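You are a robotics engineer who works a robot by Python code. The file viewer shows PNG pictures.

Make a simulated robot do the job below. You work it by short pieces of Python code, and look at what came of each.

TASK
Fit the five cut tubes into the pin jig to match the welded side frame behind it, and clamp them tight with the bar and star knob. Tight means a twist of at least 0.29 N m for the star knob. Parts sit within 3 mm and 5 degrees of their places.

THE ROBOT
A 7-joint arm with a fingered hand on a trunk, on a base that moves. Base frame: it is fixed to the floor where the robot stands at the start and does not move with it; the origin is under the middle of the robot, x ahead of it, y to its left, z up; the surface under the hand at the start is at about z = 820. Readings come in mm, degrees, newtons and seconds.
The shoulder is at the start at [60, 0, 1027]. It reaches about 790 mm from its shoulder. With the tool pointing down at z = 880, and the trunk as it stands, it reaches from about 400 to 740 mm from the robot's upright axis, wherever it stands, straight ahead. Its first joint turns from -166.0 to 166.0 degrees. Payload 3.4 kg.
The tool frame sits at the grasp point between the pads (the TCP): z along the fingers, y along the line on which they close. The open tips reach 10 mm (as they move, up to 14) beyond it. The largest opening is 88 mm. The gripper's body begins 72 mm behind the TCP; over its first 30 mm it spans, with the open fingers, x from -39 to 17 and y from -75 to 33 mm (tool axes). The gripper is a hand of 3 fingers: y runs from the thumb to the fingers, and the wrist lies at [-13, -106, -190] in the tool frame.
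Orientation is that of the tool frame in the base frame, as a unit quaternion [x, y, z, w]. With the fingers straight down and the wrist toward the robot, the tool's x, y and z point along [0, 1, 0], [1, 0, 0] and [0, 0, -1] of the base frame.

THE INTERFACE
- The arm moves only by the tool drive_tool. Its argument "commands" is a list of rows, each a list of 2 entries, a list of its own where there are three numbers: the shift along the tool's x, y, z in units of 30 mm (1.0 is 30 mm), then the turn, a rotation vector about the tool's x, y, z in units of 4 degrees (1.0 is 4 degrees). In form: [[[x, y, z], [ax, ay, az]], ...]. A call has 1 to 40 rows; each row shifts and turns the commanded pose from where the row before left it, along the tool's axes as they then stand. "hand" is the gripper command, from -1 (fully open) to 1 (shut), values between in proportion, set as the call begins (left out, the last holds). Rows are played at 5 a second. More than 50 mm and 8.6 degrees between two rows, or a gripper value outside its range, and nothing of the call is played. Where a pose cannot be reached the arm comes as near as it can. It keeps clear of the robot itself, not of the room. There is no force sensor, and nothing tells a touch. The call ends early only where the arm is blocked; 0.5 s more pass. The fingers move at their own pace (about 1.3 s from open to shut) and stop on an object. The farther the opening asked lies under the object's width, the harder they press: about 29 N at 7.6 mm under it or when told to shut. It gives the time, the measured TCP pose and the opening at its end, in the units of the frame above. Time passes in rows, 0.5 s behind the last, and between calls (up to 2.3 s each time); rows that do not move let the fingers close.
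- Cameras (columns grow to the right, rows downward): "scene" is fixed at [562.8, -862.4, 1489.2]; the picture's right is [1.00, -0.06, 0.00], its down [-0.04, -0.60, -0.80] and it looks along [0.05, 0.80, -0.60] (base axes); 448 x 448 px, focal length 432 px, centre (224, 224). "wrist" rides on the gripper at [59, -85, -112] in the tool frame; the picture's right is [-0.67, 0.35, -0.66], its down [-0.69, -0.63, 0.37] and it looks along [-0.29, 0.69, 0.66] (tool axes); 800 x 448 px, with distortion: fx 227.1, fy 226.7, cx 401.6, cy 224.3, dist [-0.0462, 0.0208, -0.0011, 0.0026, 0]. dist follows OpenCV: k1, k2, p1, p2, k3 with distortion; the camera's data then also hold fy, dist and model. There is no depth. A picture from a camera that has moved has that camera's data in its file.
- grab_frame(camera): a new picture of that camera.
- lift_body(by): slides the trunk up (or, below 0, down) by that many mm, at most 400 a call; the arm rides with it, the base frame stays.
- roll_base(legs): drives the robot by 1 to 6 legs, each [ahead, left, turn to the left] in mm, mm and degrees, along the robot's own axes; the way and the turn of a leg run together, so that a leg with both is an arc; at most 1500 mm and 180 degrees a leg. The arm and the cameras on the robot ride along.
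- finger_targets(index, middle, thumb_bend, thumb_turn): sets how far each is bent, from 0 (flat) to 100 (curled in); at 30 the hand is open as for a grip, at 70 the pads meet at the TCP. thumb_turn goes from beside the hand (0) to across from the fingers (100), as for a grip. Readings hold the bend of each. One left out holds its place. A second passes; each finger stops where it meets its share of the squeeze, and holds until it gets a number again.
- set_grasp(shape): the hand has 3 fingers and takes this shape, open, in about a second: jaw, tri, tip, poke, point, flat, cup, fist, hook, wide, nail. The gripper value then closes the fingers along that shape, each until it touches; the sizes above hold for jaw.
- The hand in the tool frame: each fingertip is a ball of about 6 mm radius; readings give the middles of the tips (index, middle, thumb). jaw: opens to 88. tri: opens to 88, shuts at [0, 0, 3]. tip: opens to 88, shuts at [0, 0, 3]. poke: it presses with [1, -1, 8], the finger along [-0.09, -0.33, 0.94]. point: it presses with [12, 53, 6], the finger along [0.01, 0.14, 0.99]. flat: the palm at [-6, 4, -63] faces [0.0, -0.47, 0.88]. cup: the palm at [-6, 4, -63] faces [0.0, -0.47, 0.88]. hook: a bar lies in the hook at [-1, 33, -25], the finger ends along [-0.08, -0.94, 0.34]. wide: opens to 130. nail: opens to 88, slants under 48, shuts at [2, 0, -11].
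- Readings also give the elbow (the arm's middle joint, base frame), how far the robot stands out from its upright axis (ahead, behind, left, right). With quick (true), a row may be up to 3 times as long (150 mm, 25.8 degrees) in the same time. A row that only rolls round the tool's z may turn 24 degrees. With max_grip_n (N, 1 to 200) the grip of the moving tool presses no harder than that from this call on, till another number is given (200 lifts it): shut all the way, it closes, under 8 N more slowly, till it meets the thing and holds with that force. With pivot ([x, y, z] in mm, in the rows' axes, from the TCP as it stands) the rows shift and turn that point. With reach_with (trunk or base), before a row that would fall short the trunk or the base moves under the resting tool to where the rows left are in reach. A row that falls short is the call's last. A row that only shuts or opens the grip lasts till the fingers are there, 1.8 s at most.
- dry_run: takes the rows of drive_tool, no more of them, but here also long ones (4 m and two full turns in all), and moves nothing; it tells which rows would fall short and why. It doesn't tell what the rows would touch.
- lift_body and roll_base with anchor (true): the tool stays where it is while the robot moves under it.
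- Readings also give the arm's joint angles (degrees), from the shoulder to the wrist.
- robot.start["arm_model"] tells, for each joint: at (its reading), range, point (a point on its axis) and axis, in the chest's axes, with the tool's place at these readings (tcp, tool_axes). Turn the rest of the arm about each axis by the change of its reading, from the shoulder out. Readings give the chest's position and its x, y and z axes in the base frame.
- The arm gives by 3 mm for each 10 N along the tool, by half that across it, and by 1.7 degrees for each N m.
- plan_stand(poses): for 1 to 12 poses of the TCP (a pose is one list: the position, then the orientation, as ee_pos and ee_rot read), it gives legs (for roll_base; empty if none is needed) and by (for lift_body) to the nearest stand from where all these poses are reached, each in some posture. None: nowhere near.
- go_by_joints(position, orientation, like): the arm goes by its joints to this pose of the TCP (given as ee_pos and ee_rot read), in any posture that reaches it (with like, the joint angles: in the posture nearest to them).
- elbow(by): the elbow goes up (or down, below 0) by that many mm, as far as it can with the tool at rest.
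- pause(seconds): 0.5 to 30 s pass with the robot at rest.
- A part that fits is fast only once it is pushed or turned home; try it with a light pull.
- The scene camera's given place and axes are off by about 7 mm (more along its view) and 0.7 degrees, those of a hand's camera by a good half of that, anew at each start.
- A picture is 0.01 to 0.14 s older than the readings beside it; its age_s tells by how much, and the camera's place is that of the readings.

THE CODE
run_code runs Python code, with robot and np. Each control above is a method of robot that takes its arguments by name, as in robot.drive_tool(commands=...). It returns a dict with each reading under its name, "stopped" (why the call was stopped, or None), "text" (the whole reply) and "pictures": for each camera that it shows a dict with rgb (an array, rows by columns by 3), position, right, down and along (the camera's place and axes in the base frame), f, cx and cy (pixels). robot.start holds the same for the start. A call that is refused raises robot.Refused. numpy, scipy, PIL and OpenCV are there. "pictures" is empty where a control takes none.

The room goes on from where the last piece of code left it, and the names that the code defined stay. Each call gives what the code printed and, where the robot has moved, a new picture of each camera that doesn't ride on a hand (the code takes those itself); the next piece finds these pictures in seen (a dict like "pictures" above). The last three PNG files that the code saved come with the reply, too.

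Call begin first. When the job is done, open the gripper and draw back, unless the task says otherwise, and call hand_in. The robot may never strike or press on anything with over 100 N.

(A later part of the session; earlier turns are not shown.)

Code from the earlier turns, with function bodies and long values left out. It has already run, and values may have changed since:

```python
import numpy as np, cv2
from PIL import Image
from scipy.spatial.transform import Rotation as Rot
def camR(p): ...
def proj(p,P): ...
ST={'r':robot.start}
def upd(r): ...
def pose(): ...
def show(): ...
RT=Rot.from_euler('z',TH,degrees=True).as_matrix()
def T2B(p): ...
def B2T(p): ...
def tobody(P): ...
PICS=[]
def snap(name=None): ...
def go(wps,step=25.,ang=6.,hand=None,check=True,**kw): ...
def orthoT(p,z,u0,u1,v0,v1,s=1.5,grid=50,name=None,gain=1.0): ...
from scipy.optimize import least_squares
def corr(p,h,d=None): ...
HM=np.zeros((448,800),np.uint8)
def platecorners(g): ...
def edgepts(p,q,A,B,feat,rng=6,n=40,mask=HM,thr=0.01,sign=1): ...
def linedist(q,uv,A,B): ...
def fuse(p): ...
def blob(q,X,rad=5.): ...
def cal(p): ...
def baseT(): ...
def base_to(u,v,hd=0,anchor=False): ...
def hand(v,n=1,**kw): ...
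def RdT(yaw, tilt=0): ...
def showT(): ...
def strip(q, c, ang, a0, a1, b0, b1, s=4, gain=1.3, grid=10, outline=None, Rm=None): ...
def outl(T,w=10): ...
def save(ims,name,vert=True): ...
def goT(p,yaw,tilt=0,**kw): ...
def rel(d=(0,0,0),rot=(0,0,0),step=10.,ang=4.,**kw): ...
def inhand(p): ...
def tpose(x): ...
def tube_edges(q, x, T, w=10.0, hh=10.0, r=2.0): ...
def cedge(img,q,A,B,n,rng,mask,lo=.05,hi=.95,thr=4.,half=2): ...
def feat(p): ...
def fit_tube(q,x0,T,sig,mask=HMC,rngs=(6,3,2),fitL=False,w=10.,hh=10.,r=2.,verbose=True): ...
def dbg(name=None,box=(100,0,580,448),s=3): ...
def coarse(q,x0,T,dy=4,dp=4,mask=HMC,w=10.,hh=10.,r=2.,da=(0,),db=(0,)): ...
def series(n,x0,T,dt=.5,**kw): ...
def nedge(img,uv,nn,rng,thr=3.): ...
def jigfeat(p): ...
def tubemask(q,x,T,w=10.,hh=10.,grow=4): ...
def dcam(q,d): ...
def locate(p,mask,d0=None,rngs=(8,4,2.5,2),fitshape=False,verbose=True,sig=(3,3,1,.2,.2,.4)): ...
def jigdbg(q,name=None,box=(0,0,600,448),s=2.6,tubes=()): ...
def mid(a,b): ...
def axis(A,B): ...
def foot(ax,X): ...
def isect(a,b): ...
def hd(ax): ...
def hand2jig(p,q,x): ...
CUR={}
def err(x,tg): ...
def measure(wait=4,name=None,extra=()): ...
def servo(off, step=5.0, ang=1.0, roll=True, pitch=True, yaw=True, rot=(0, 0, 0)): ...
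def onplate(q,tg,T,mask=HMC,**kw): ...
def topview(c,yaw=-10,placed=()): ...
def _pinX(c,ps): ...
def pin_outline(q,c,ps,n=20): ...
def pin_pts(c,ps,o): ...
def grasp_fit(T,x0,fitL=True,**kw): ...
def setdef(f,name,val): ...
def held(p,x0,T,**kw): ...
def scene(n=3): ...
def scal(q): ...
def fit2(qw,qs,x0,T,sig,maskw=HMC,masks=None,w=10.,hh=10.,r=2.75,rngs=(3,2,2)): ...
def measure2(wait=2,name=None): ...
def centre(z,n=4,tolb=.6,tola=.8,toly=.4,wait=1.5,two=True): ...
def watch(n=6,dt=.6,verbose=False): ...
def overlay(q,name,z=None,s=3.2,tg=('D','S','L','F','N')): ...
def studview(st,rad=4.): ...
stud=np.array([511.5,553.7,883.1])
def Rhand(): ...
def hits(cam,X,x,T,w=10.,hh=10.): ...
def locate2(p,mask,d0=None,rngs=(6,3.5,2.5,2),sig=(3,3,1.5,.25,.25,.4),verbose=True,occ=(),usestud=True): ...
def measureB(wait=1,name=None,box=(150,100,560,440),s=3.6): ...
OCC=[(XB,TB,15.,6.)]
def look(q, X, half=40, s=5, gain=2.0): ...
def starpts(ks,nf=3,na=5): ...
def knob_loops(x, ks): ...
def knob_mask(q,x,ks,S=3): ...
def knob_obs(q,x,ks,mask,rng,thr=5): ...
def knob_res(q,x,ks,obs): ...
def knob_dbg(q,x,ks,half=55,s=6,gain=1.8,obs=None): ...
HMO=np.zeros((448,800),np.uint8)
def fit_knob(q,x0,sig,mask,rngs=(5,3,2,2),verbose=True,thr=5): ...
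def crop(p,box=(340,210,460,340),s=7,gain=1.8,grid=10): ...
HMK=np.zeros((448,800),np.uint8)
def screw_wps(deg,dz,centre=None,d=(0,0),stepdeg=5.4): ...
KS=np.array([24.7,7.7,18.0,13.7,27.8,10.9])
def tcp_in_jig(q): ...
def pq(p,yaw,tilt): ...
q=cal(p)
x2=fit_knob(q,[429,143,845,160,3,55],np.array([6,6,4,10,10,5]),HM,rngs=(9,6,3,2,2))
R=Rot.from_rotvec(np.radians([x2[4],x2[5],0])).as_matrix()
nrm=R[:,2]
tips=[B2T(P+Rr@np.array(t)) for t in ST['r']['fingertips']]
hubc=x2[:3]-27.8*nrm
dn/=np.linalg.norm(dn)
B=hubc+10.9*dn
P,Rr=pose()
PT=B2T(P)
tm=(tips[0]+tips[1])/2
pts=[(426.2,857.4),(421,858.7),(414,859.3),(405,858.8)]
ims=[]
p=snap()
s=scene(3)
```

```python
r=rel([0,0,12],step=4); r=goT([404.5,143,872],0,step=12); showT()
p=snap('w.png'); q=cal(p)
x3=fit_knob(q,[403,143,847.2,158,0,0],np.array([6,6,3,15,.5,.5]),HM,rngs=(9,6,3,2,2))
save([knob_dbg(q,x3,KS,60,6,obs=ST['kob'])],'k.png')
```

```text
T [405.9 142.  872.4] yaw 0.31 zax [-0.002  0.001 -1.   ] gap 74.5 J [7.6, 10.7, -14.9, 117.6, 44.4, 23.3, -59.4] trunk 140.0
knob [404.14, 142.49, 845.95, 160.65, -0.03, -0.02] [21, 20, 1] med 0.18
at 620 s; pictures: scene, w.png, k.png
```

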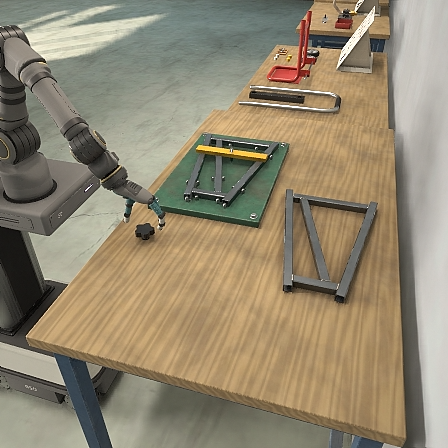

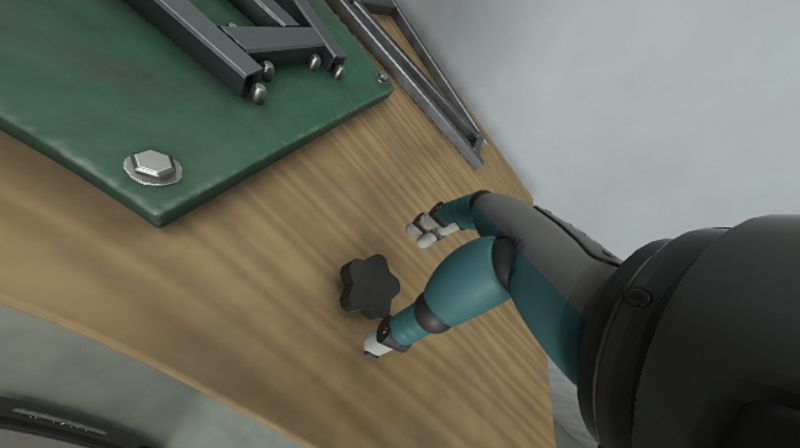

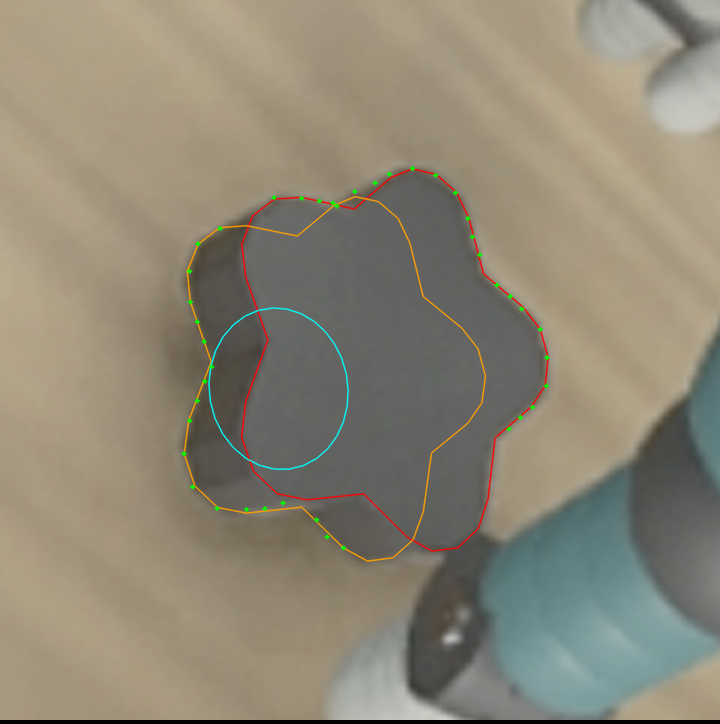

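```python
r=upd(robot.finger_targets(index=39,middle=39,thumb_bend=40)); print(r['fingertips'])
yaw=18.; Rr=RdT(yaw); ex=B2T(Rr[:,0]); ey=B2T(Rr[:,1])
tg=np.r_[x3[:2],0]+1.5*ex+1.0*ey
r=go([(T2B([tg[0],tg[1],862]),Rr),(T2B([tg[0],tg[1],844]),Rr)],step=6,ang=5); showT()
p=snap('w.png')
xi=fit_knob(inhand(p),[1.5,-1,2.5,89,0,0],np.array([4,4,3,8,.7,.7]),HMO,rngs=(8,5,3,2,2))
save([knob_dbg(inhand(p),xi,KS,60,6,obs=ST['kob'])],'k.png')
```

```text
[[5.1, 39.3, 3.1], [-9.1, 41.2, 2.9], [-3.9, -38.3, 2.3]]
T [404.9 145.5 844.2] yaw 17.67 zax [-0.002  0.005 -1.   ] gap 64.4 J [17.0, 17.7, -9.3, 114.2, 57.2, 33.3, -88.8] trunk 140.0
knob [0.72, -1.31, 1.95, 89.44, -0.1, -0.11] [12, 15, 0] med 0.19
at 622 s; pictures: scene, w.png, k.png
```

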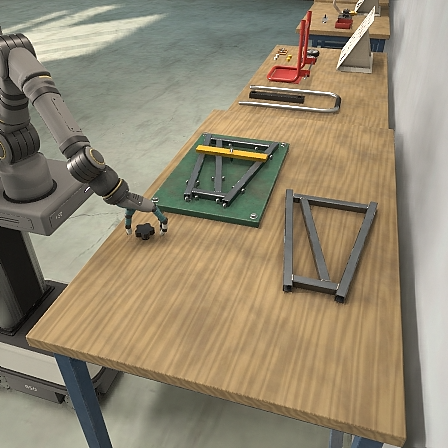

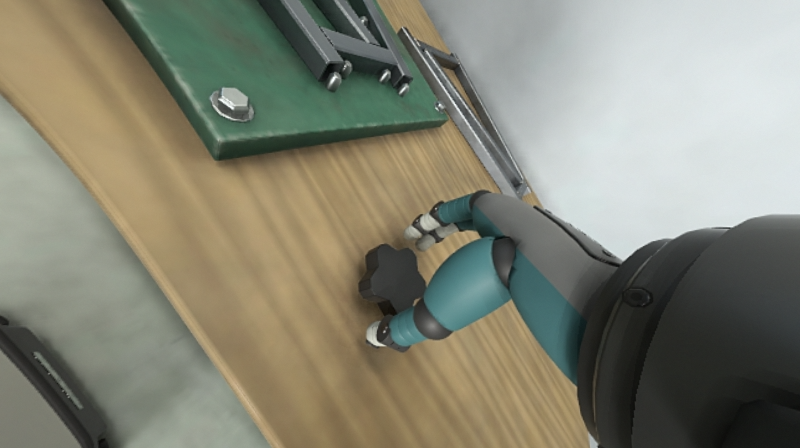

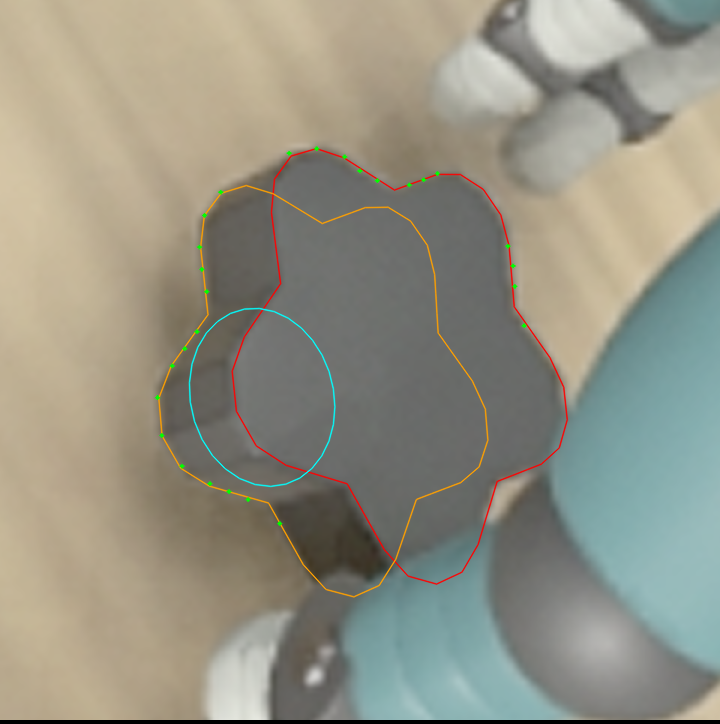

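```python
r=rel(1.0*ex+[0,0,-2.2],step=2); showT()
ims=[]
for v in [(45,45,47),(48,48,51),(51,51,54),(54,54,57)]:
    r=upd(robot.finger_targets(index=v[0],middle=v[1],thumb_bend=v[2])); print(v,r['fingertips'],r['finger_gap'],r['bend'])
    p=snap(); xi=fit_knob(inhand(p),xi,np.array([3,3,3,8,3,3]),HMK,rngs=(5,3,2,2))
    ims.append(knob_dbg(inhand(p),xi,KS,60,4,obs=ST['kob']))
save(ims,'k.png',False)
```

```text
T [404.7 145.  842.8] yaw 17.67 zax [-0.001  0.003 -1.   ] gap 64.4 J [17.0, 17.7, -9.2, 114.4, 57.5, 33.0, -89.1] trunk 140.0
(45, 45, 47) [[5.5, 33.9, 3.1], [-9.0, 34.3, 2.9], [-1.8, -32.0, 2.0]] 50.7 [45.0, 45.0, 46.0, 100.0]
knob [1.67, -0.31, 3.45, 89.08, -0.16, 0.32] [4, 11, 0] med 0.14
(48, 48, 51) [[4.3, 29.9, 3.3], [-9.2, 30.0, 3.0], [-2.5, -28.0, 2.1]] 43.6 [48.0, 48.0, 49.0, 100.0]
knob [0.77, 1.45, 5.77, 87.41, -3.2, 0.45] [3, 13, 1] med 0.18
(51, 51, 54) [[4.6, 27.7, 3.9], [-9.8, 26.7, 3.2], [1.1, -25.0, 3.4]] 38.0 [50.0, 51.0, 54.0, 100.0]
knob [-0.49, 3.01, 5.13, 83.98, -3.4, -0.76] [4, 13, 4] med 0.20
(54, 54, 57) [[6.5, 27.0, 2.9], [-9.0, 26.4, 1.9], [-1.2, -24.5, 1.0]] 37.7 [51.0, 53.0, 50.0, 100.0]
knob [-0.98, 1.55, 6.68, 85.91, -3.62, -1.37] [3, 14, 4] med 0.20
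at 628 s; pictures: scene, k.png
```

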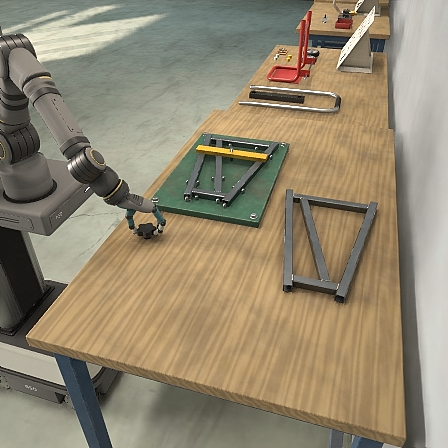

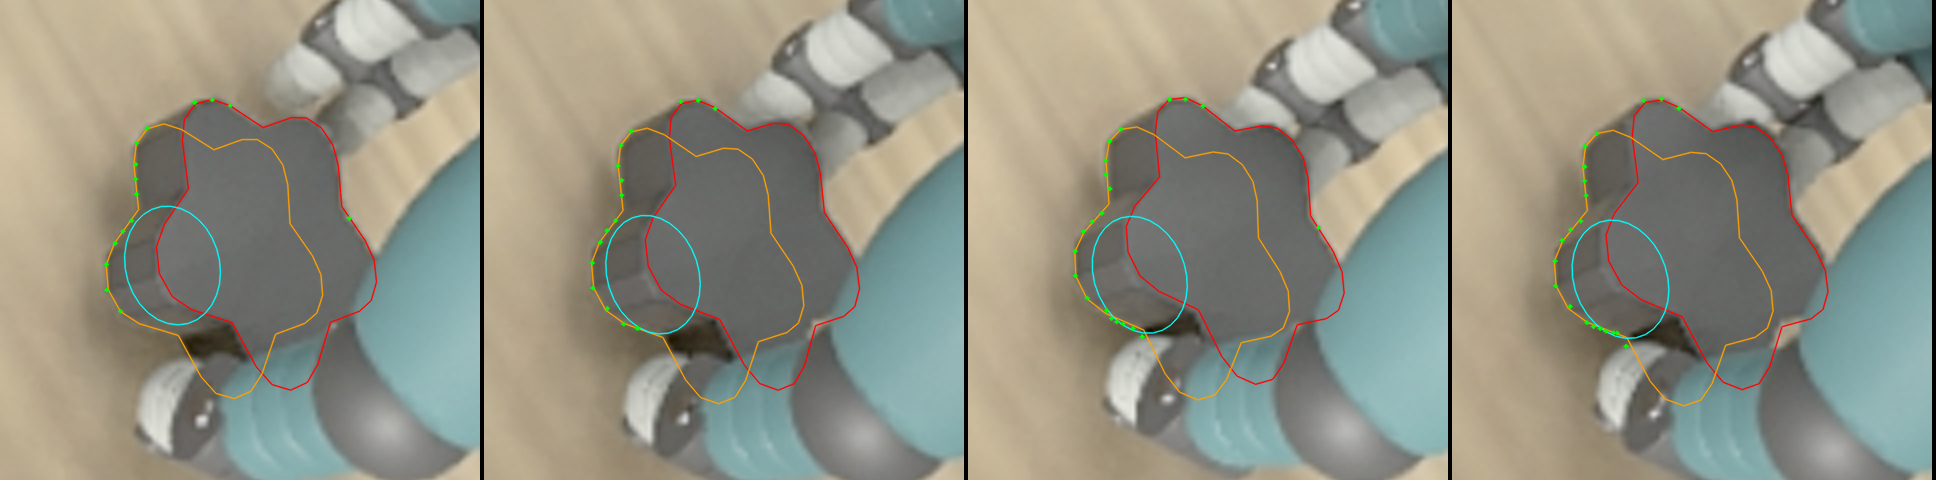

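```python
ims=[crop(pp,(345,220,455,350),4,1.8,10) for pp in PICS[-4:]]
save(ims,'k.png',False)
def handmask(p,grow=2):
    f=cv2.GaussianBlur(p['rgb'].astype(np.float32),(0,0),.7); 
    teal=(f[...,1]-f[...,0]>12)&(f[...,2]-f[...,0]>12)
    white=(f.min(2)>80)&(np.abs(f[...,0]-f[...,2])<18)
    m=(teal|white).astype(np.uint8); m[:,:350]=0; m[:225]=0
    return cv2.dilate(m,np.ones((2*grow+1,2*grow+1),np.uint8))>0
ims=[]
for pp in PICS[-4:]:
    m=np.zeros((448,800),bool); m[308:,365:]=1; m[290:,415:]=1
    xx=fit_knob(inhand(pp),xi,np.array([5,5,5,8,5,5]),m,rngs=(5,3,2,2)); ims.append(knob_dbg(inhand(pp),xx,KS,50,4.8 and 5,obs=ST['kob']))
save(ims,'k2.png',False)
```

```text
knob [1.38, -0.45, 3.95, 88.21, -1.78, -0.88] [19, 15, 0] med 0.21
knob [0.3, 1.36, 6.43, 87.82, -3.88, -0.71] [19, 16, 2] med 0.22
knob [-0.58, 2.22, 5.79, 85.48, -2.12, 0.93] [21, 16, 3] med 0.17
knob [-1.13, 1.84, 6.73, 87.23, -2.27, -2.43] [21, 16, 2] med 0.20
at 628 s; pictures: k.png
```

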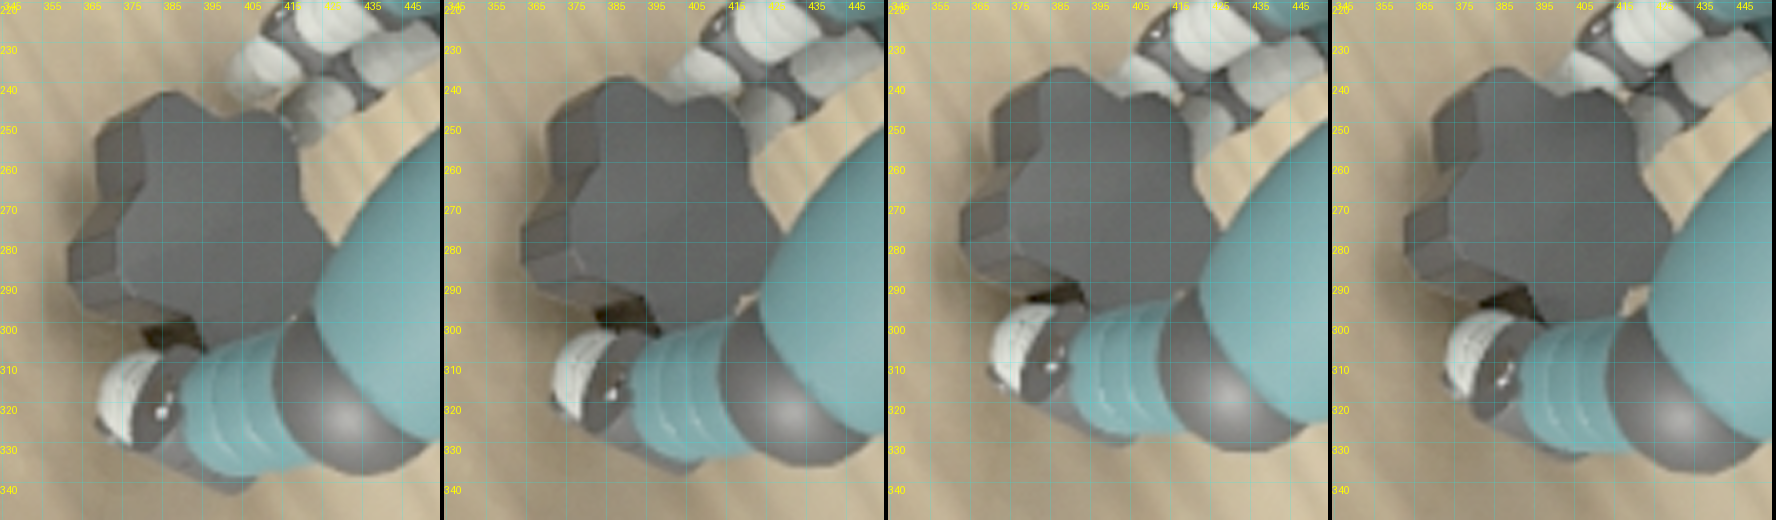

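```python
PREF=PICS[-4]
MK=np.zeros((448,800),bool); MK[296:,365:]=1; MK[285:,412:]=1; MK[268:,422:]=1
r=rel([0,0,12],step=3); showT(); print(r['fingertips'],r['finger_gap'],r['bend'])
p=snap(); xi=fit_knob(inhand(p),xx,np.array([5,5,5,8,5,5]),MK,rngs=(5,3,2,2)); ims=[knob_dbg(inhand(p),xi,KS,50,6,obs=ST['kob'])]
r=upd(robot.pause(seconds=3)); print(r['fingertips'],r['finger_gap'],r['bend'])
p=snap(); xi=fit_knob(inhand(p),xi,np.array([5,5,5,8,5,5]),MK,rngs=(5,3,2,2)); ims+=[knob_dbg(inhand(p),xi,KS,50,6,obs=ST['kob'])]
s=scene(3); ims.append(crop(s,(115,195,175,255),10,1.8,0))
save(ims,'k.png',False)
```

```text
T [405.7 146.  853.4] yaw 17.67 zax [-0.002  0.001 -1.   ] gap 37.7 J [16.2, 16.3, -9.7, 114.0, 55.3, 33.8, -86.3] trunk 140.0
[[6.5, 27.0, 2.9], [-7.9, 25.7, 2.9], [-1.2, -24.5, 1.0]] 37.7 [51.0, 53.0, 50.0, 100.0]
knob [-0.87, 3.16, 5.53, 87.08, -2.3, -1.91] [15, 14, 3] med 0.19
[[6.5, 27.0, 2.9], [-7.9, 25.7, 2.9], [-1.2, -24.5, 1.0]] 37.7 [51.0, 53.0, 50.0, 100.0]
knob [-1.03, 2.85, 5.95, 86.86, -2.91, -1.65] [15, 14, 4] med 0.20
at 632 s; pictures: scene, k.png
```

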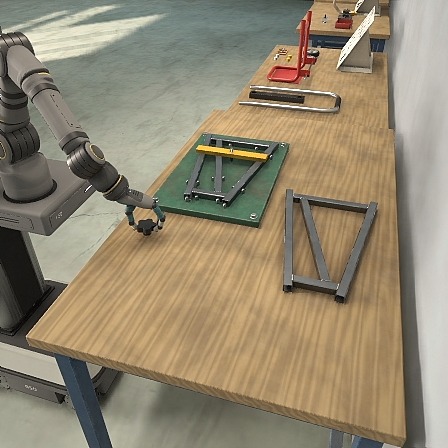

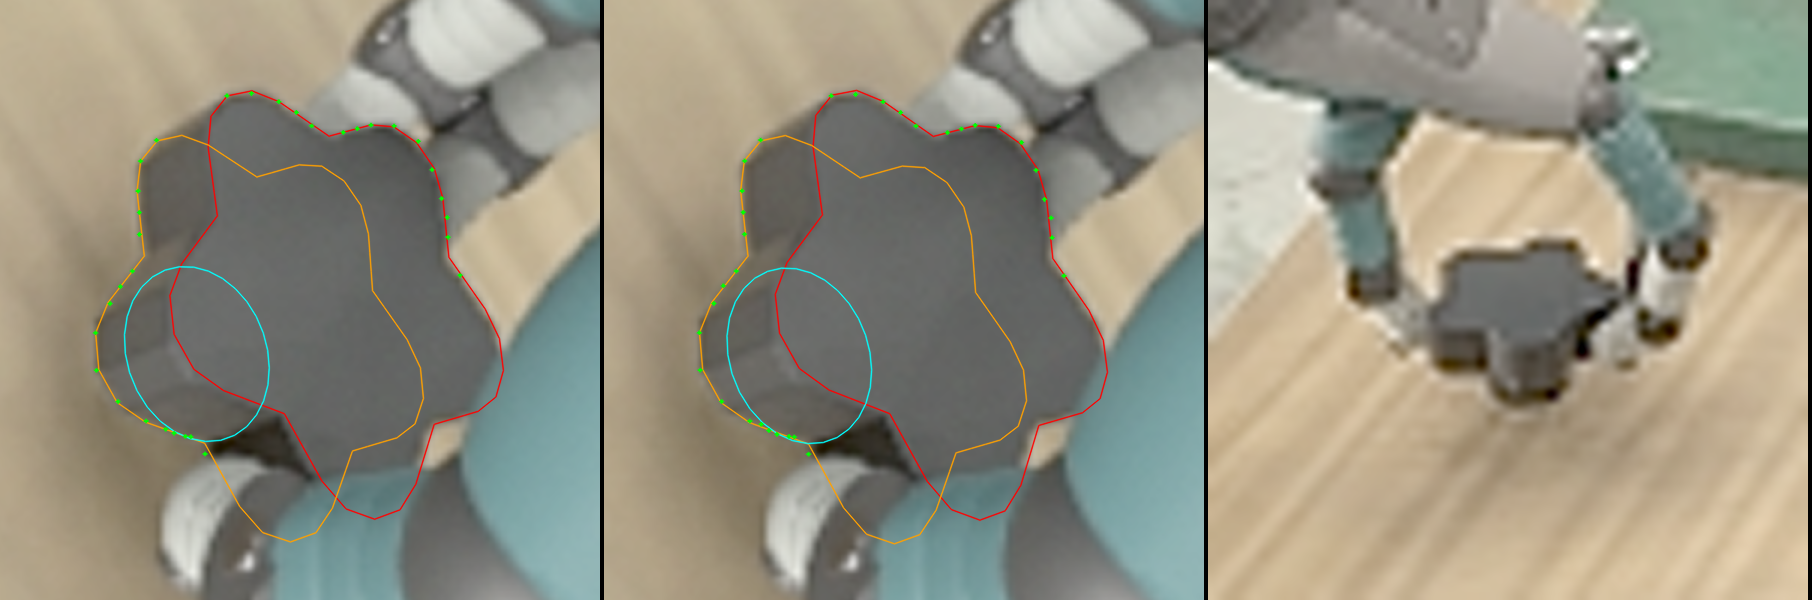

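```python
def snapn(n=5):
    ps=[snap() for _ in range(n)]; p=dict(ps[-1]); p['rgb']=np.mean([x['rgb'] for x in ps],0).round().astype(np.uint8); p['f32']=np.mean([x['rgb'] for x in ps],0).astype(np.float32)
    del PICS[-n:]; PICS.append(p); return p
p=snapn(6)
def enh(p,box=(350,225,440,315),s=9):
    x0,y0,x1,y1=box; f=p.get('f32',p['rgb'].astype(np.float32))[y0:y1,x0:x1]
    f=cv2.resize(f,None,fx=s,fy=s,interpolation=cv2.INTER_CUBIC); return np.clip((f-15)*4,0,255).astype(np.uint8)
save([enh(PREF),enh(p)],'k.png',False)
```

```text
at 632 s; pictures: k.png
```

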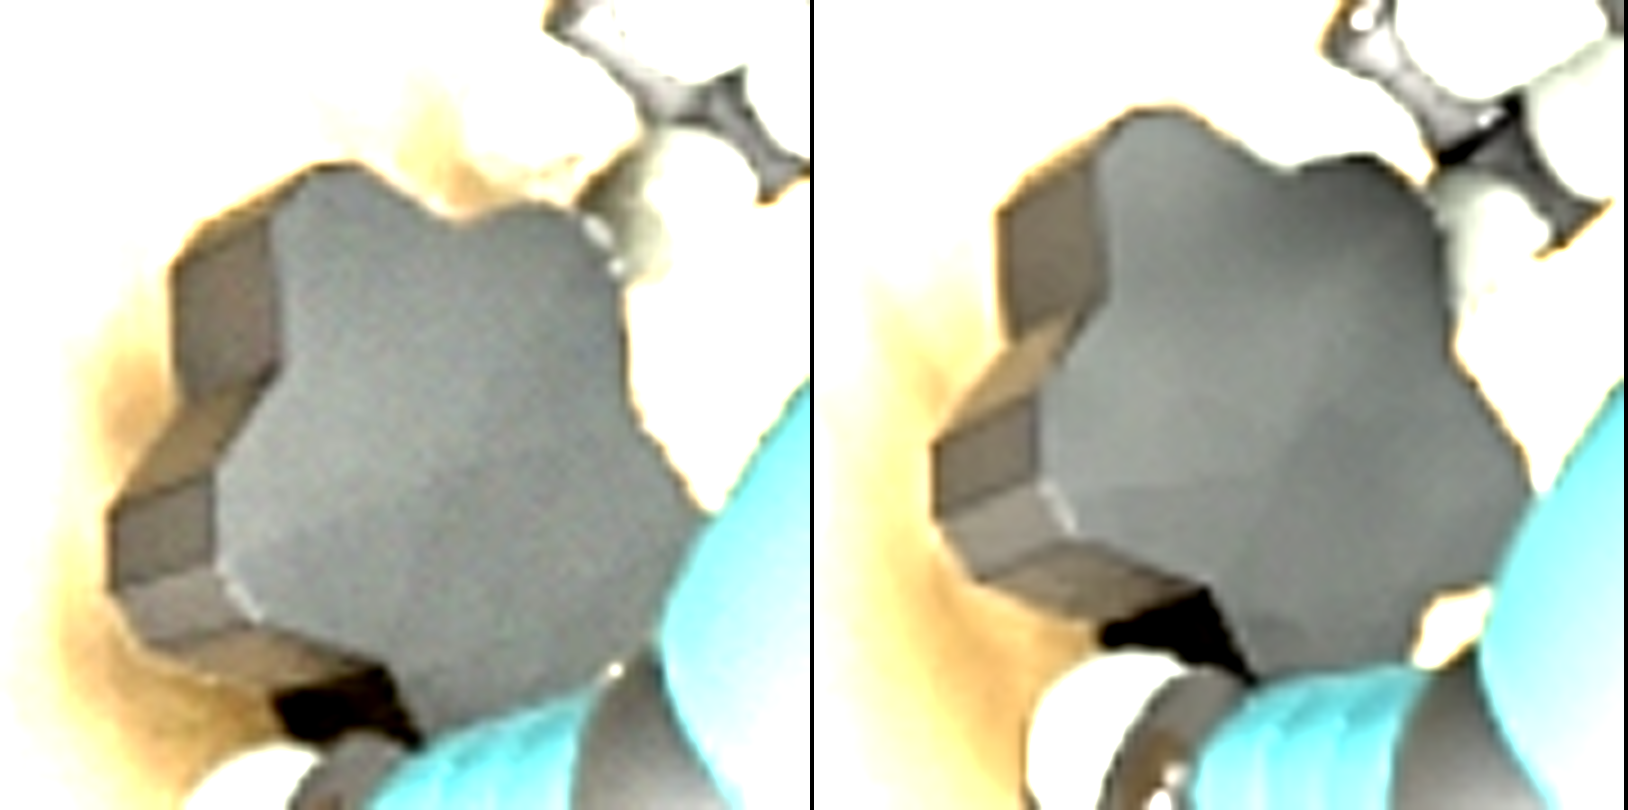

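```python
def poly30(sh):
    k=np.arange(30); j=np.minimum(k%6,6-k%6); rr=np.array(sh[:4])[j]; a=np.radians(12*k)
    return np.c_[rr*np.cos(a),rr*np.sin(a)]
def kR(x): return Rot.from_rotvec(np.radians([x[4],x[5],0])).as_matrix()@Rot.from_euler('z',x[3],degrees=True).as_matrix()
FR=np.array([.25,.5,.75])
def k2pts(x,sh):
    V=poly30(sh); V2=np.roll(V,-1,0); Pp=(V[:,None]*(1-FR[:,None])+V2[:,None]*FR[:,None]).reshape(-1,2); R=kR(x)
    return [T2B(np.array(x[:3])+np.c_[Pp,np.full(90,z)]@R.T) for z in (0,-sh[4])]
def k2obs(q,x,sh,mask,rng,thr=2.5):
    V=poly30(sh); R=kR(x); L=[proj(q,T2B(np.array(x[:3])+np.c_[V,np.full(30,z)]@R.T)) for z in (0,-sh[4])]
    S=3; m=np.zeros((448*S,800*S),np.uint8); tp=lambda u:np.round(((u+.5)*S-.5)*16).astype(np.int32)
    cv2.fillPoly(m,[tp(L[0])],1,8,4); cv2.fillPoly(m,[tp(L[1])],1,8,4)
    for i in range(30): cv2.fillPoly(m,[tp(np.array([L[0][i],L[0][(i+1)%30],L[1][(i+1)%30],L[1][i]]))],1,8,4)
    f=q.get('f32',q['rgb'].astype(np.float32)); mm=f.mean(2,keepdims=True); img=np.ascontiguousarray(0.7*mm+1.6*(f-mm))
    out=[]; X=k2pts(x,sh)
    for li in (0,1):
        uv=proj(q,X[li]); tg=np.repeat(np.roll(L[li],-1,0)-L[li],3,0); ln=np.linalg.norm(tg,axis=1); tg/=ln[:,None]+1e-9; nn=np.c_[tg[:,1],-tg[:,0]]
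        if np.sum(L[li][:,0]*np.roll(L[li][:,1],-1)-L[li][:,1]*np.roll(L[li][:,0],-1))<0: nn=-nn
        def inside(o):
            ij=np.clip(np.round((uv+nn*o+.5)*S-.5).astype(int),0,[800*S-1,448*S-1]); return m[ij[:,1],ij[:,0]]>0
        sil=~inside(1.)&~inside(2.5); inter=inside(1.)&inside(2.5)&inside(4.5)&(li==0)
        ok=(sil|inter)&(ln>2.5)
        if mask is not None:
            ij=np.clip(uv.round().astype(int),0,[799,447]); ok&=mask[ij[:,1],ij[:,0]]==0
        e,k=nedge(img,uv,nn,rng,thr); out.append((li,ok&k,e,nn,sil))
    return out
def k2res(q,x,sh,ob):
    X=k2pts(x,sh); return np.concatenate([(((proj(q,X[li])-e)*nn).sum(1)+sh[5]*sil)[ok] for li,ok,e,nn,sil in ob])/.35
rob=lambda r:np.sign(r)*np.sqrt(np.log1p(r*r))
def fit_k2(q,x0,sig,mask,rngs=(3,2,1.5,1.5),verbose=True):
    x0=np.array(x0,float); x=x0.copy()
    for rng in rngs:
        ob=k2obs(q,x,SH,mask,rng); so=least_squares(lambda y:np.r_[rob(k2res(q,y,SH,ob)),(y-x0)/sig],x); x=so.x
    ST['k2']=ob
    if verbose: print('k2',x.round(2).tolist(),[int(o[1].sum()) for o in ob],'med %.2f'%(np.median(np.abs(k2res(q,x,SH,ob)))*.35),'sd',np.sqrt(np.diag(np.linalg.inv(so.jac.T@so.jac))).round(2))
    return x
def k2dbg(q,x,half=50,s=7):
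    return knob_dbg(q,x,KS,half,s,obs=[o[:4] for o in ST['k2']])
for i in range(len(PICS)-16,len(PICS)): print(i,B2T(PICS[i]['P']).round(1))
```

```text
211 [418.  138.9 848.9]
212 [418.  138.9 848.9]
213 [418.  138.9 848.9]
214 [421.7 143.4 900.8]
215 [411.2 145.1 858. ]
216 [391.7 148.7 859.9]
217 [362.  146.4 861.4]
218 [405.9 142.  872.4]
219 [404.9 145.5 844.2]
220 [404.4 145.2 842.6]
221 [404.4 145.2 842.6]
222 [404.5 145.4 842.7]
223 [404.6 146.  842.1]
224 [405.7 146.  853.4]
225 [405.7 146.1 853.4]
226 [405.7 146.1 853.4]
at 632 s; pictures: none, as the robot has not moved
```

```python
def mk(i):
    m=np.zeros((448,800),bool)
    if i==218: m[310:,372:]=1
    elif i==219: m[305:,365:]=1; m[295:,405:]=1; m[275:,420:]=1; m[:262,412:]=1
    elif i==220: m[303:,365:]=1; m[295:,405:]=1; m[278:,422:]=1; m[:262,412:]=1
    return m
SH=np.array([24.7,23.6,20.2,18.,13.7,0.])
refs=[218,219,220]; Q=[cal(PICS[i]) for i in refs]
xs=[np.array([404.1,142.5,846.5,16.6,0,0]) for _ in refs]
for it,rng in enumerate((3,3,2,1.5,1.5)):
    obs=[k2obs(q_,x_,SH,mk(i),rng) for q_,x_,i in zip(Q,xs,refs)]
    def res(y):
        sh=y[:6]; rr=[rob(k2res(q_,np.r_[y[6+4*j:10+4*j],0,0],sh,obs[j])) for j,q_ in enumerate(Q)]
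        return np.r_[np.concatenate(rr),(y[8::4]-846.8)/.7,(sh[0]-24.8)/.3]
    y=least_squares(res,np.r_[SH,np.concatenate([x_[:4] for x_ in xs])]).x; SH=y[:6]; xs=[np.r_[y[6+4*j:10+4*j],0,0] for j in range(3)]
print(SH.round(2),[x_.round(2) for x_ in xs])
ims=[]
for q_,x_,i in zip(Q,xs,refs): xx=fit_k2(q_,x_,np.array([5,5,5,8,8,8]),mk(i))
ims.append(k2dbg(Q[-1],xx))
p=PICS[-1]; MK=np.zeros((448,800),bool); MK[295:,365:]=1; MK[287:,414:]=1; MK[275:,424:]=1
xk=fit_k2(inhand(p),xi,np.array([5,5,5,8,8,8]),MK); ims.append(k2dbg(inhand(p),xk))
print('hub bottom in hand',(xk[:3]+kR(xk)@[0,0,-27.8]).round(2))
save(ims,'k.png',False)
```

```text
[24.6  23.34 19.63 17.62 12.43  0.65] [array([403.28, 142.98, 846.77,  16.7 ,   0.  ,   0.  ]), array([402.2 , 144.42, 846.7 ,  16.31,   0.  ,   0.  ]), array([402.74, 143.55, 846.69,  16.4 ,   0.  ,   0.  ])]
k2 [403.31, 142.93, 846.68, 16.66, -0.06, 0.03] [69, 39] med 0.15 sd [0.16 0.12 0.3  0.22 0.35 0.37]
k2 [402.15, 144.43, 846.74, 16.33, 0.33, 0.11] [53, 30] med 0.16 sd [0.29 0.09 0.38 0.26 0.37 0.37]
k2 [402.6, 143.57, 846.85, 16.39, 0.23, 0.23] [51, 29] med 0.16 sd [0.31 0.09 0.4  0.26 0.36 0.39]
k2 [-1.32, 2.23, 5.9, 87.19, -1.56, -1.52] [59, 28] med 0.16 sd [0.17 0.28 0.39 0.26 0.38 0.29]
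hub bottom in hand [ -0.58   1.47 -21.88]
at 632 s; pictures: k.png
```

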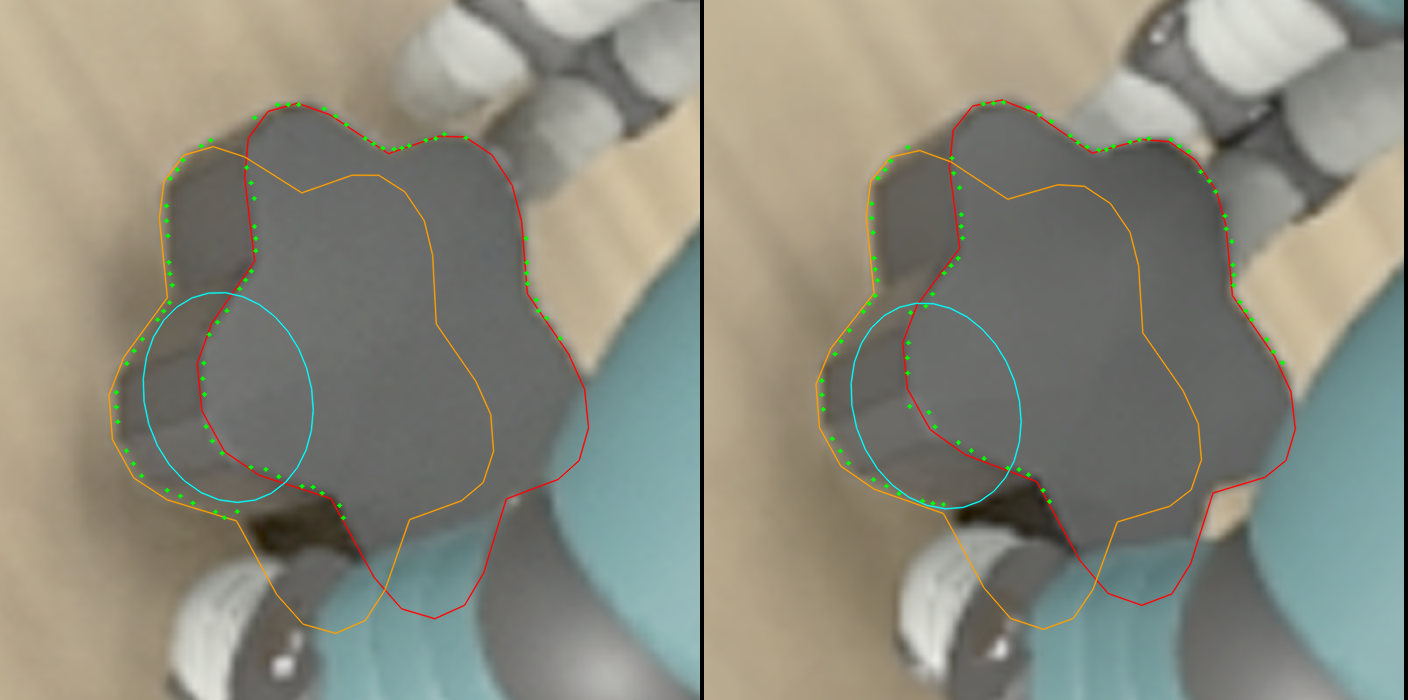

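```python
r=goT([430,160,925],18,step=12); showT()
r=base_to(-5,573,0); showT(); print(r['fingertips'],r['finger_gap'],r['bend'])
p=snapn(3); Image.fromarray(p['rgb']).save('w.png')
xk=fit_k2(inhand(p),xk,np.array([5,5,5,8,8,8]),MK); save([k2dbg(inhand(p),xk)],'k.png')
print('hub bottom in hand',(xk[:3]+kR(xk)@[0,0,-27.8]).round(2))
```

```text
T [430.7 159.6 924.5] yaw 17.99 zax [ 0.  0. -1.] gap 37.7 J [11.0, 13.1, -12.1, 103.8, 41.5, 41.4, -67.5] trunk 140.0
base [ -3.3 578.5  -0.6]
T [506.7 476.2 924.2] yaw 18.32 zax [ 0.001  0.002 -1.   ] gap 37.7 J [11.0, 13.1, -12.1, 103.8, 41.6, 41.4, -67.6] trunk 140.0
[[6.5, 27.0, 2.9], [-9.1, 25.6, 2.7], [-1.2, -24.5, 1.0]] 37.7 [51.0, 53.0, 50.0, 100.0]
k2 [-1.67, 1.73, 6.53, 86.85, -2.12, -1.28] [60, 28] med 0.16 sd [0.17 0.28 0.38 0.24 0.35 0.29]
hub bottom in hand [ -1.05   0.7  -21.24]
at 636 s; pictures: scene, w.png, k.png
```

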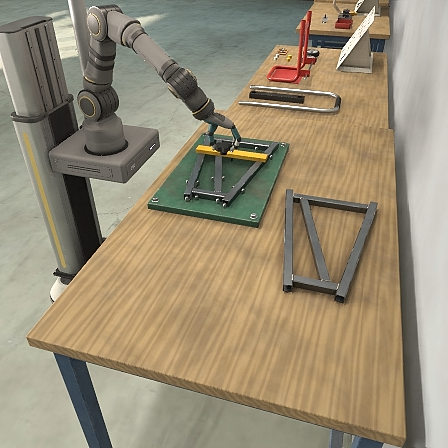

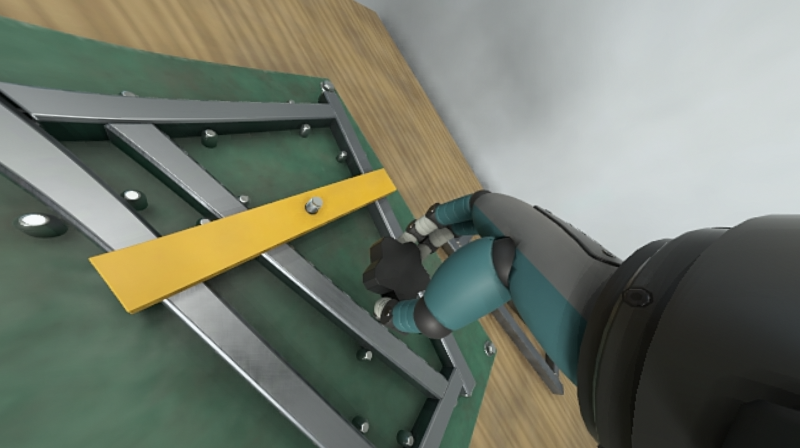

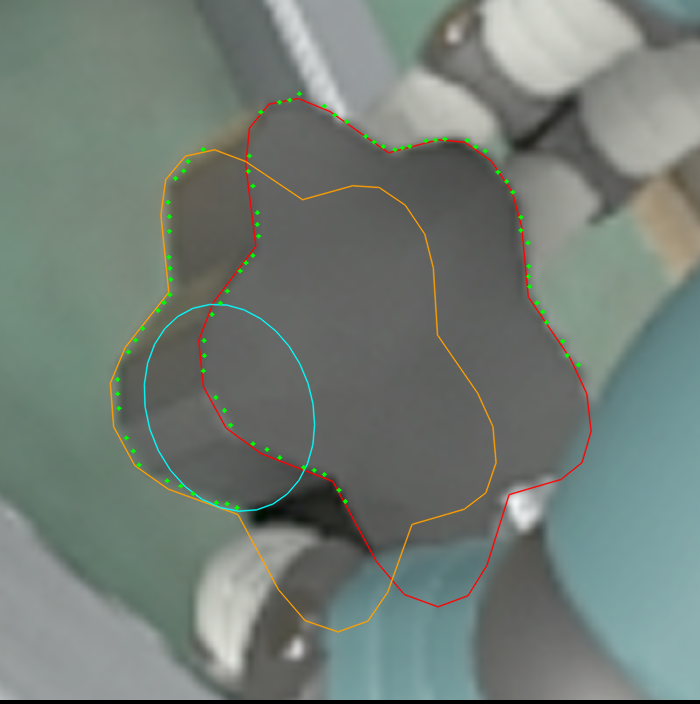

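```python
KH=dict(tilt=np.array([-1.8,-1.4]),hub=np.array([-0.8,1.1,-21.6]))
def knobpose(H,yaw,d):
    M=Rot.from_euler('z',yaw-90,degrees=True).as_matrix()@Rot.from_rotvec(np.radians([*KH['tilt'],0])).as_matrix().T
    return T2B(np.array(H,float)-M@KH['hub']-d[:3]),RT@M@RT.T@RdT(90)
def knob_in_jig(p,q,x):
    qi=inhand(p); M=camR(q).T@camR(qi); f=lambda c:B2T(q['position']+M@(T2B(c)-qi['position']))
    top=f(x[:3]); hub=f(x[:3]+kR(x)@[0,0,-27.8]); lob=f(x[:3]+kR(x)@[1,0,0])-top
    return top,hub,np.degrees((top-hub)[:2]/27.8),np.degrees(np.arctan2(lob[1],lob[0]))
p=PICS[-1]
q,d=locate2(p,HMK,np.zeros(6),occ=OCC,rngs=(9,6,3.5,2.5,2)); CUR['d']=d
print(stud)
r=go([knobpose([511.5,530,903],60,d),knobpose([511.5,553.7,898],106,d)],step=12,ang=5); showT(); print(r['fingertips'],r["joints allow a turn about the tool's z of"])
p=snapn(3); Image.fromarray(p['rgb']).save('w.png')
q,d=locate2(p,HMK,CUR['d'],occ=OCC); CUR['d']=d
xk=fit_k2(inhand(p),xk,np.array([5,5,5,8,8,8]),MK); save([k2dbg(inhand(p),xk)],'k.png')
print('hub bottom in hand',(xk[:3]+kR(xk)@[0,0,-27.8]).round(2)); print([np.round(v,2) for v in knob_in_jig(p,q,xk)])
```

```text
jig d [ 0.29  0.34 -1.34 -0.04  0.02 -0.12] edges [(0, 12), (1, 12), (2, 23)] tubes [(0, 11), (2, 10), (3, 11), (4, 13)] [-0.3  0.  -0.1  0.1 -0.4] pins ['nA1', 'nA2', 'nB2', 'fA1', 'L2', 'L4', 'D1', 'D2', 'D4', 'stud'] med 0.27
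[511.5 553.7 883.1]
T [512.8 550.8 920.8] yaw 106.06 zax [-0.035  0.024 -0.999] gap 37.6 J [15.1, 45.7, 2.8, 55.6, 30.8, 99.8, -119.6] trunk 140.0
[[6.5, 27.0, 2.9], [-9.1, 25.6, 2.7], [-1.2, -24.5, 1.0]] [110.0, -20.0]
  jig d [ 0.47 -0.86 -0.53 -0.07  0.01 -0.3 ] edges [(1, 10), (2, 13), (3, 18)] tubes [(0, 8), (2, 5), (3, 4), (4, 11)] [-0.6 -0.   0.   0.1  0.5] pins ['nA1', 'nA2', 'L4', 'stud'] med 0.21
k2 [-1.74, 2.07, 6.1, 87.07, -2.08, -1.79] [60, 28] med 0.23 sd [0.19 0.31 0.43 0.28 0.33 0.34]
hub bottom in hand [ -0.87   1.06 -21.67]
[array([511.41, 550.33, 926.23]), array([511.55, 550.19, 898.43]), array([-0.29,  0.3 ]), np.float64(102.9)]
at 640 s; pictures: scene, w.png, k.png
```

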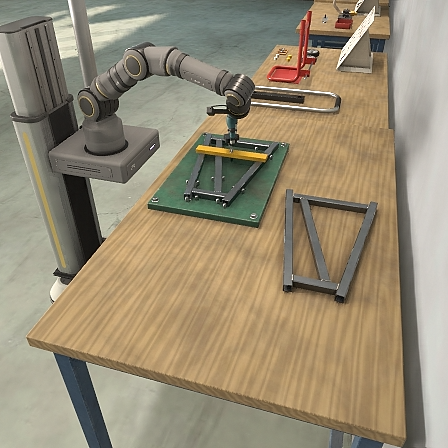

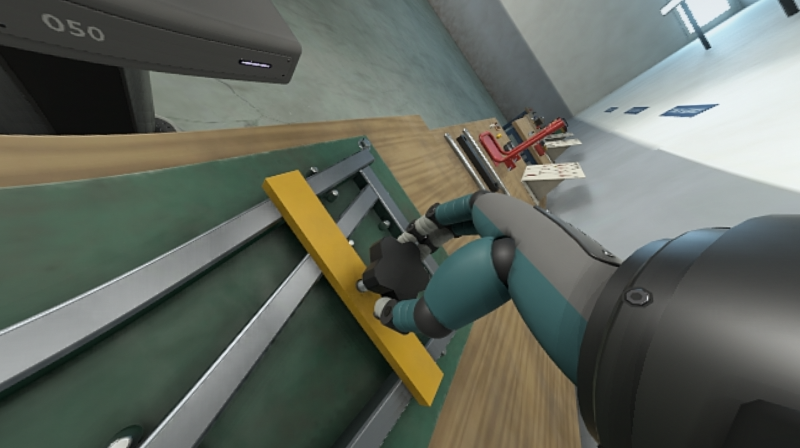

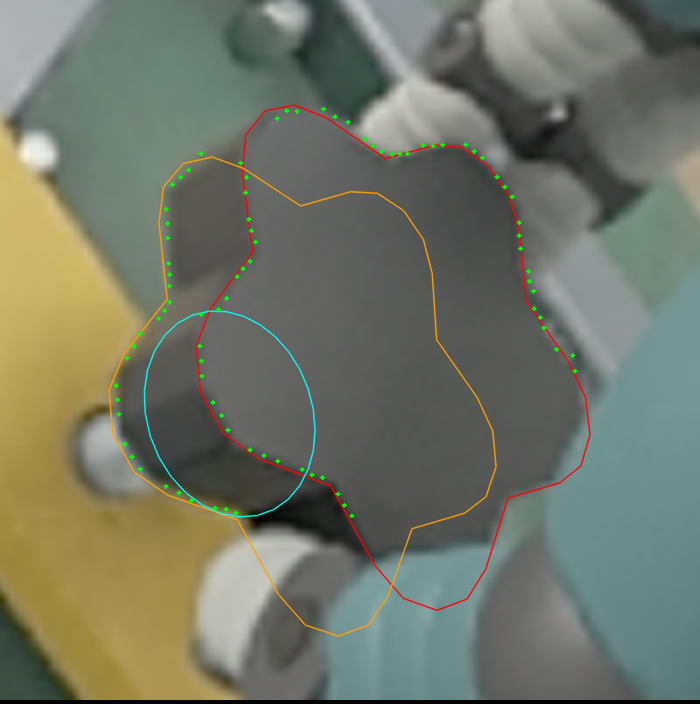

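```python
def kmeas(n=3,mask=None,name='k.png',usestud=False,verbose=True):
    global xk,p,q
    p=snapn(n); q,d=locate2(p,HMK if mask is None else mask,CUR['d'],occ=OCC,usestud=usestud,verbose=verbose); CUR['d']=d
    xk=fit_k2(inhand(p),xk,np.array([5,5,5,8,8,8]),MK,verbose=verbose)
    top,hub,tl,lob=knob_in_jig(p,q,xk); print('top',top.round(2),'hub',hub.round(2),'tilt',tl.round(1),'lobe %.1f'%lob,'| in-hand hub',(xk[:3]+kR(xk)@[0,0,-27.8]).round(2))
    if name: save([k2dbg(inhand(p),xk)],name)
    return top,hub,tl,lob
r=rel([0,3.5,-12],step=3); showT()
top,hub,tl,lob=kmeas()
s=scene(4); save([crop(s,(205,115,265,175),12,1.6,0)],'s.png')
```

```text
T [514.3 554.  908.4] yaw 105.95 zax [-0.035  0.024 -0.999] gap 37.6 J [14.8, 46.0, 2.9, 57.2, 30.7, 97.8, -120.2] trunk 140.0
  jig d [ 0.12 -0.58 -0.17 -0.12  0.06  0.02] edges [(1, 10), (2, 13), (3, 18)] tubes [(0, 7), (2, 5), (3, 5), (4, 11)] [-0.6 -0.  -0.   0.2  0.4] pins ['nA1', 'nA2', 'L4'] med 0.17
k2 [-1.81, 2.13, 6.08, 86.98, -1.83, -2.29] [60, 27] med 0.23 sd [0.17 0.29 0.39 0.27 0.35 0.35]
top [511.93 553.66 914.44] hub [512.25 553.69 886.64] tilt [-0.7 -0.1] lobe 103.0 | in-hand hub [ -0.69   1.24 -21.69]
at 642 s; pictures: scene, k.png, s.png
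```

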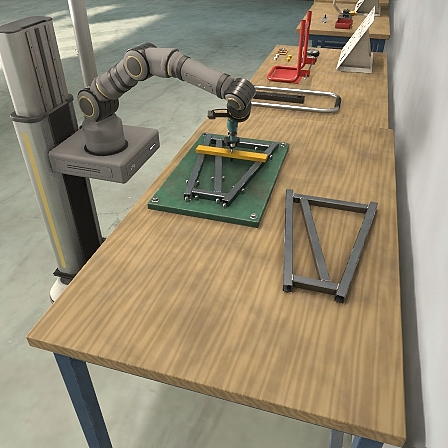

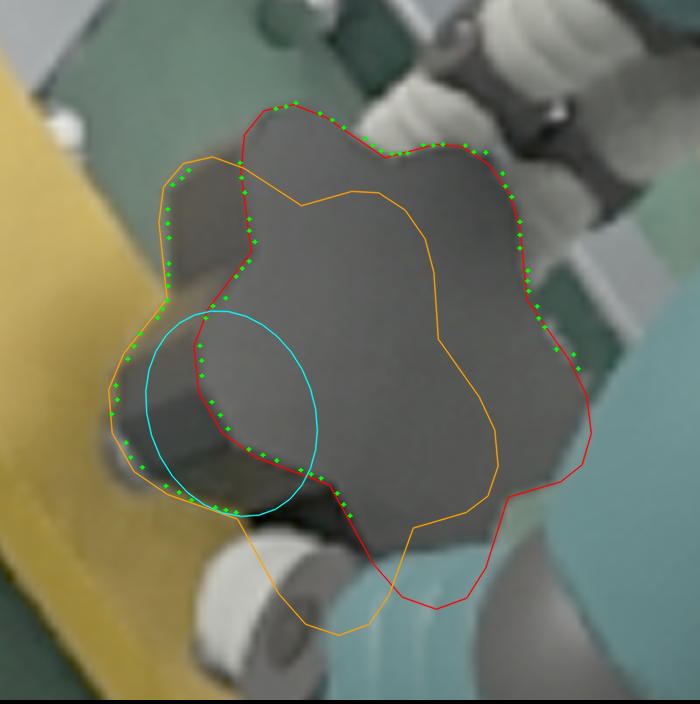

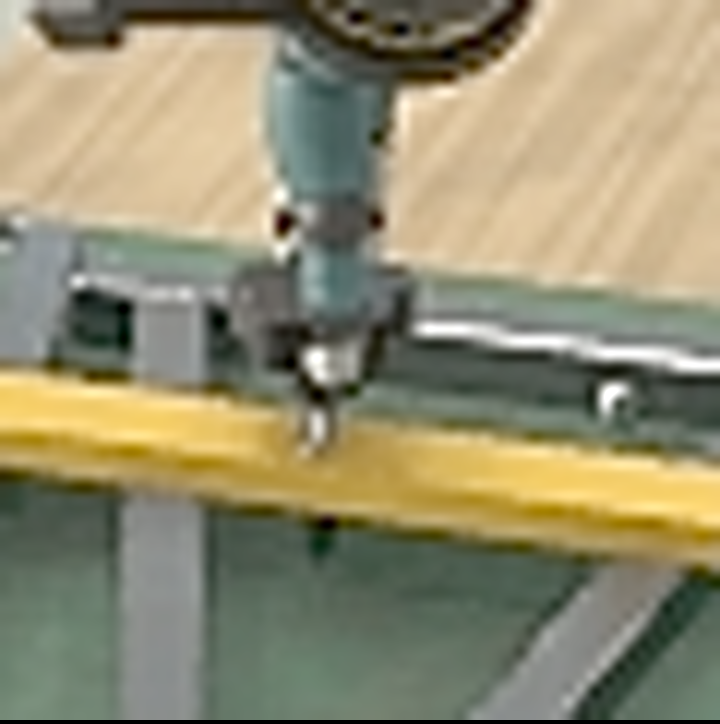

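```python
r=rel([-0.7,0,-2.5],step=1.5); showT()
top,hub,tl,lob=kmeas(verbose=False)
e=stud[:2]-hub[:2]
r=rel([e[0],e[1],-2.0],step=1); showT(); print(r['fingertips'])
top,hub,tl,lob=kmeas(verbose=False)
```

```text
T [512.7 555.2 907.5] yaw 105.95 zax [-0.035  0.024 -0.999] gap 37.6 J [14.8, 45.8, 3.0, 57.9, 30.6, 97.4, -120.4] trunk 140.0
top [511.42 554.18 912.94] hub [511.67 554.17 885.14] tilt [-0.5  0. ] lobe 103.0 | in-hand hub [ -0.66   1.33 -21.73]
T [512.5 555.  905.3] yaw 105.95 zax [-0.035  0.024 -0.999] gap 37.6 J [14.9, 45.8, 3.0, 58.3, 30.6, 97.1, -120.6] trunk 140.0
[[6.5, 27.0, 2.9], [-9.1, 25.6, 2.7], [-1.2, -24.5, 1.0]]
top [510.41 554.31 911.52] hub [510.75 554.38 883.72] tilt [-0.7 -0.1] lobe 103.0 | in-hand hub [ -0.55   1.36 -21.53]
at 644 s; pictures: scene, k.png
```

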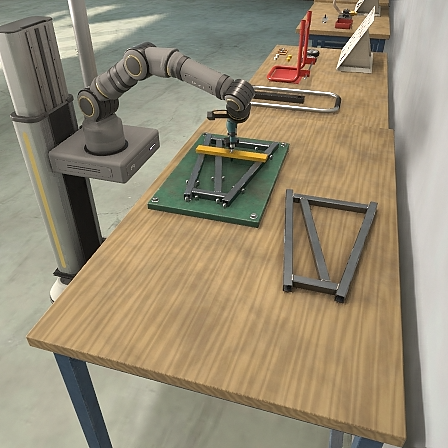

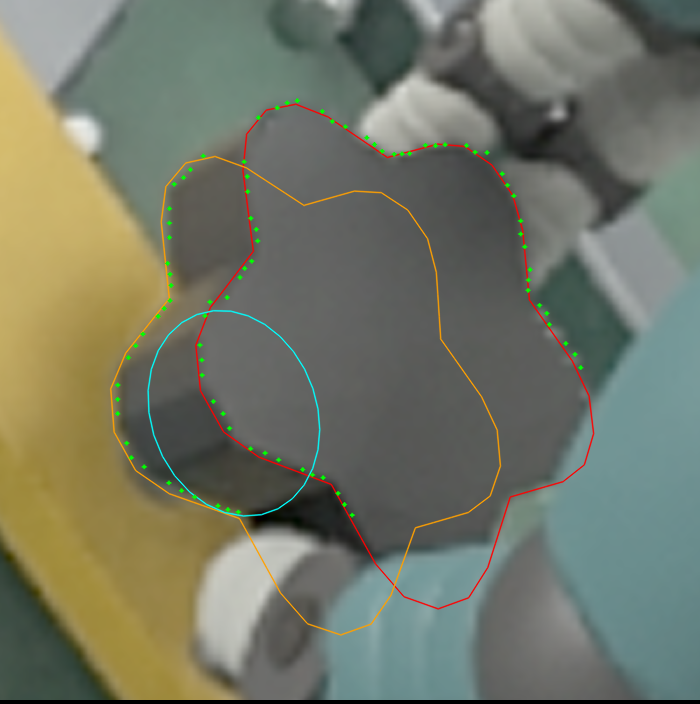

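```python
r=rel([0.6,-0.6,-1.8],step=1); showT(); print(r['fingertips'])
top,hub,tl,lob=kmeas(verbose=False); print(xk.round(2))
```

```text
T [512.9 555.2 904. ] yaw 105.83 zax [-0.037  0.022 -0.999] gap 37.6 J [14.9, 46.2, 3.0, 57.7, 30.6, 97.3, -120.5] trunk 140.0
[[6.5, 27.0, 2.9], [-9.6, 25.8, 3.4], [-1.2, -24.5, 1.0]]
top [511.5  553.86 912.06] hub [511.42 553.47 884.26] tilt [0.2 0.8] lobe 102.1 | in-hand hub [ -1.34   0.79 -20.6 ]
[-1.96  1.94  7.17 85.91 -2.37 -1.29]
at 644 s; pictures: scene, k.png
```

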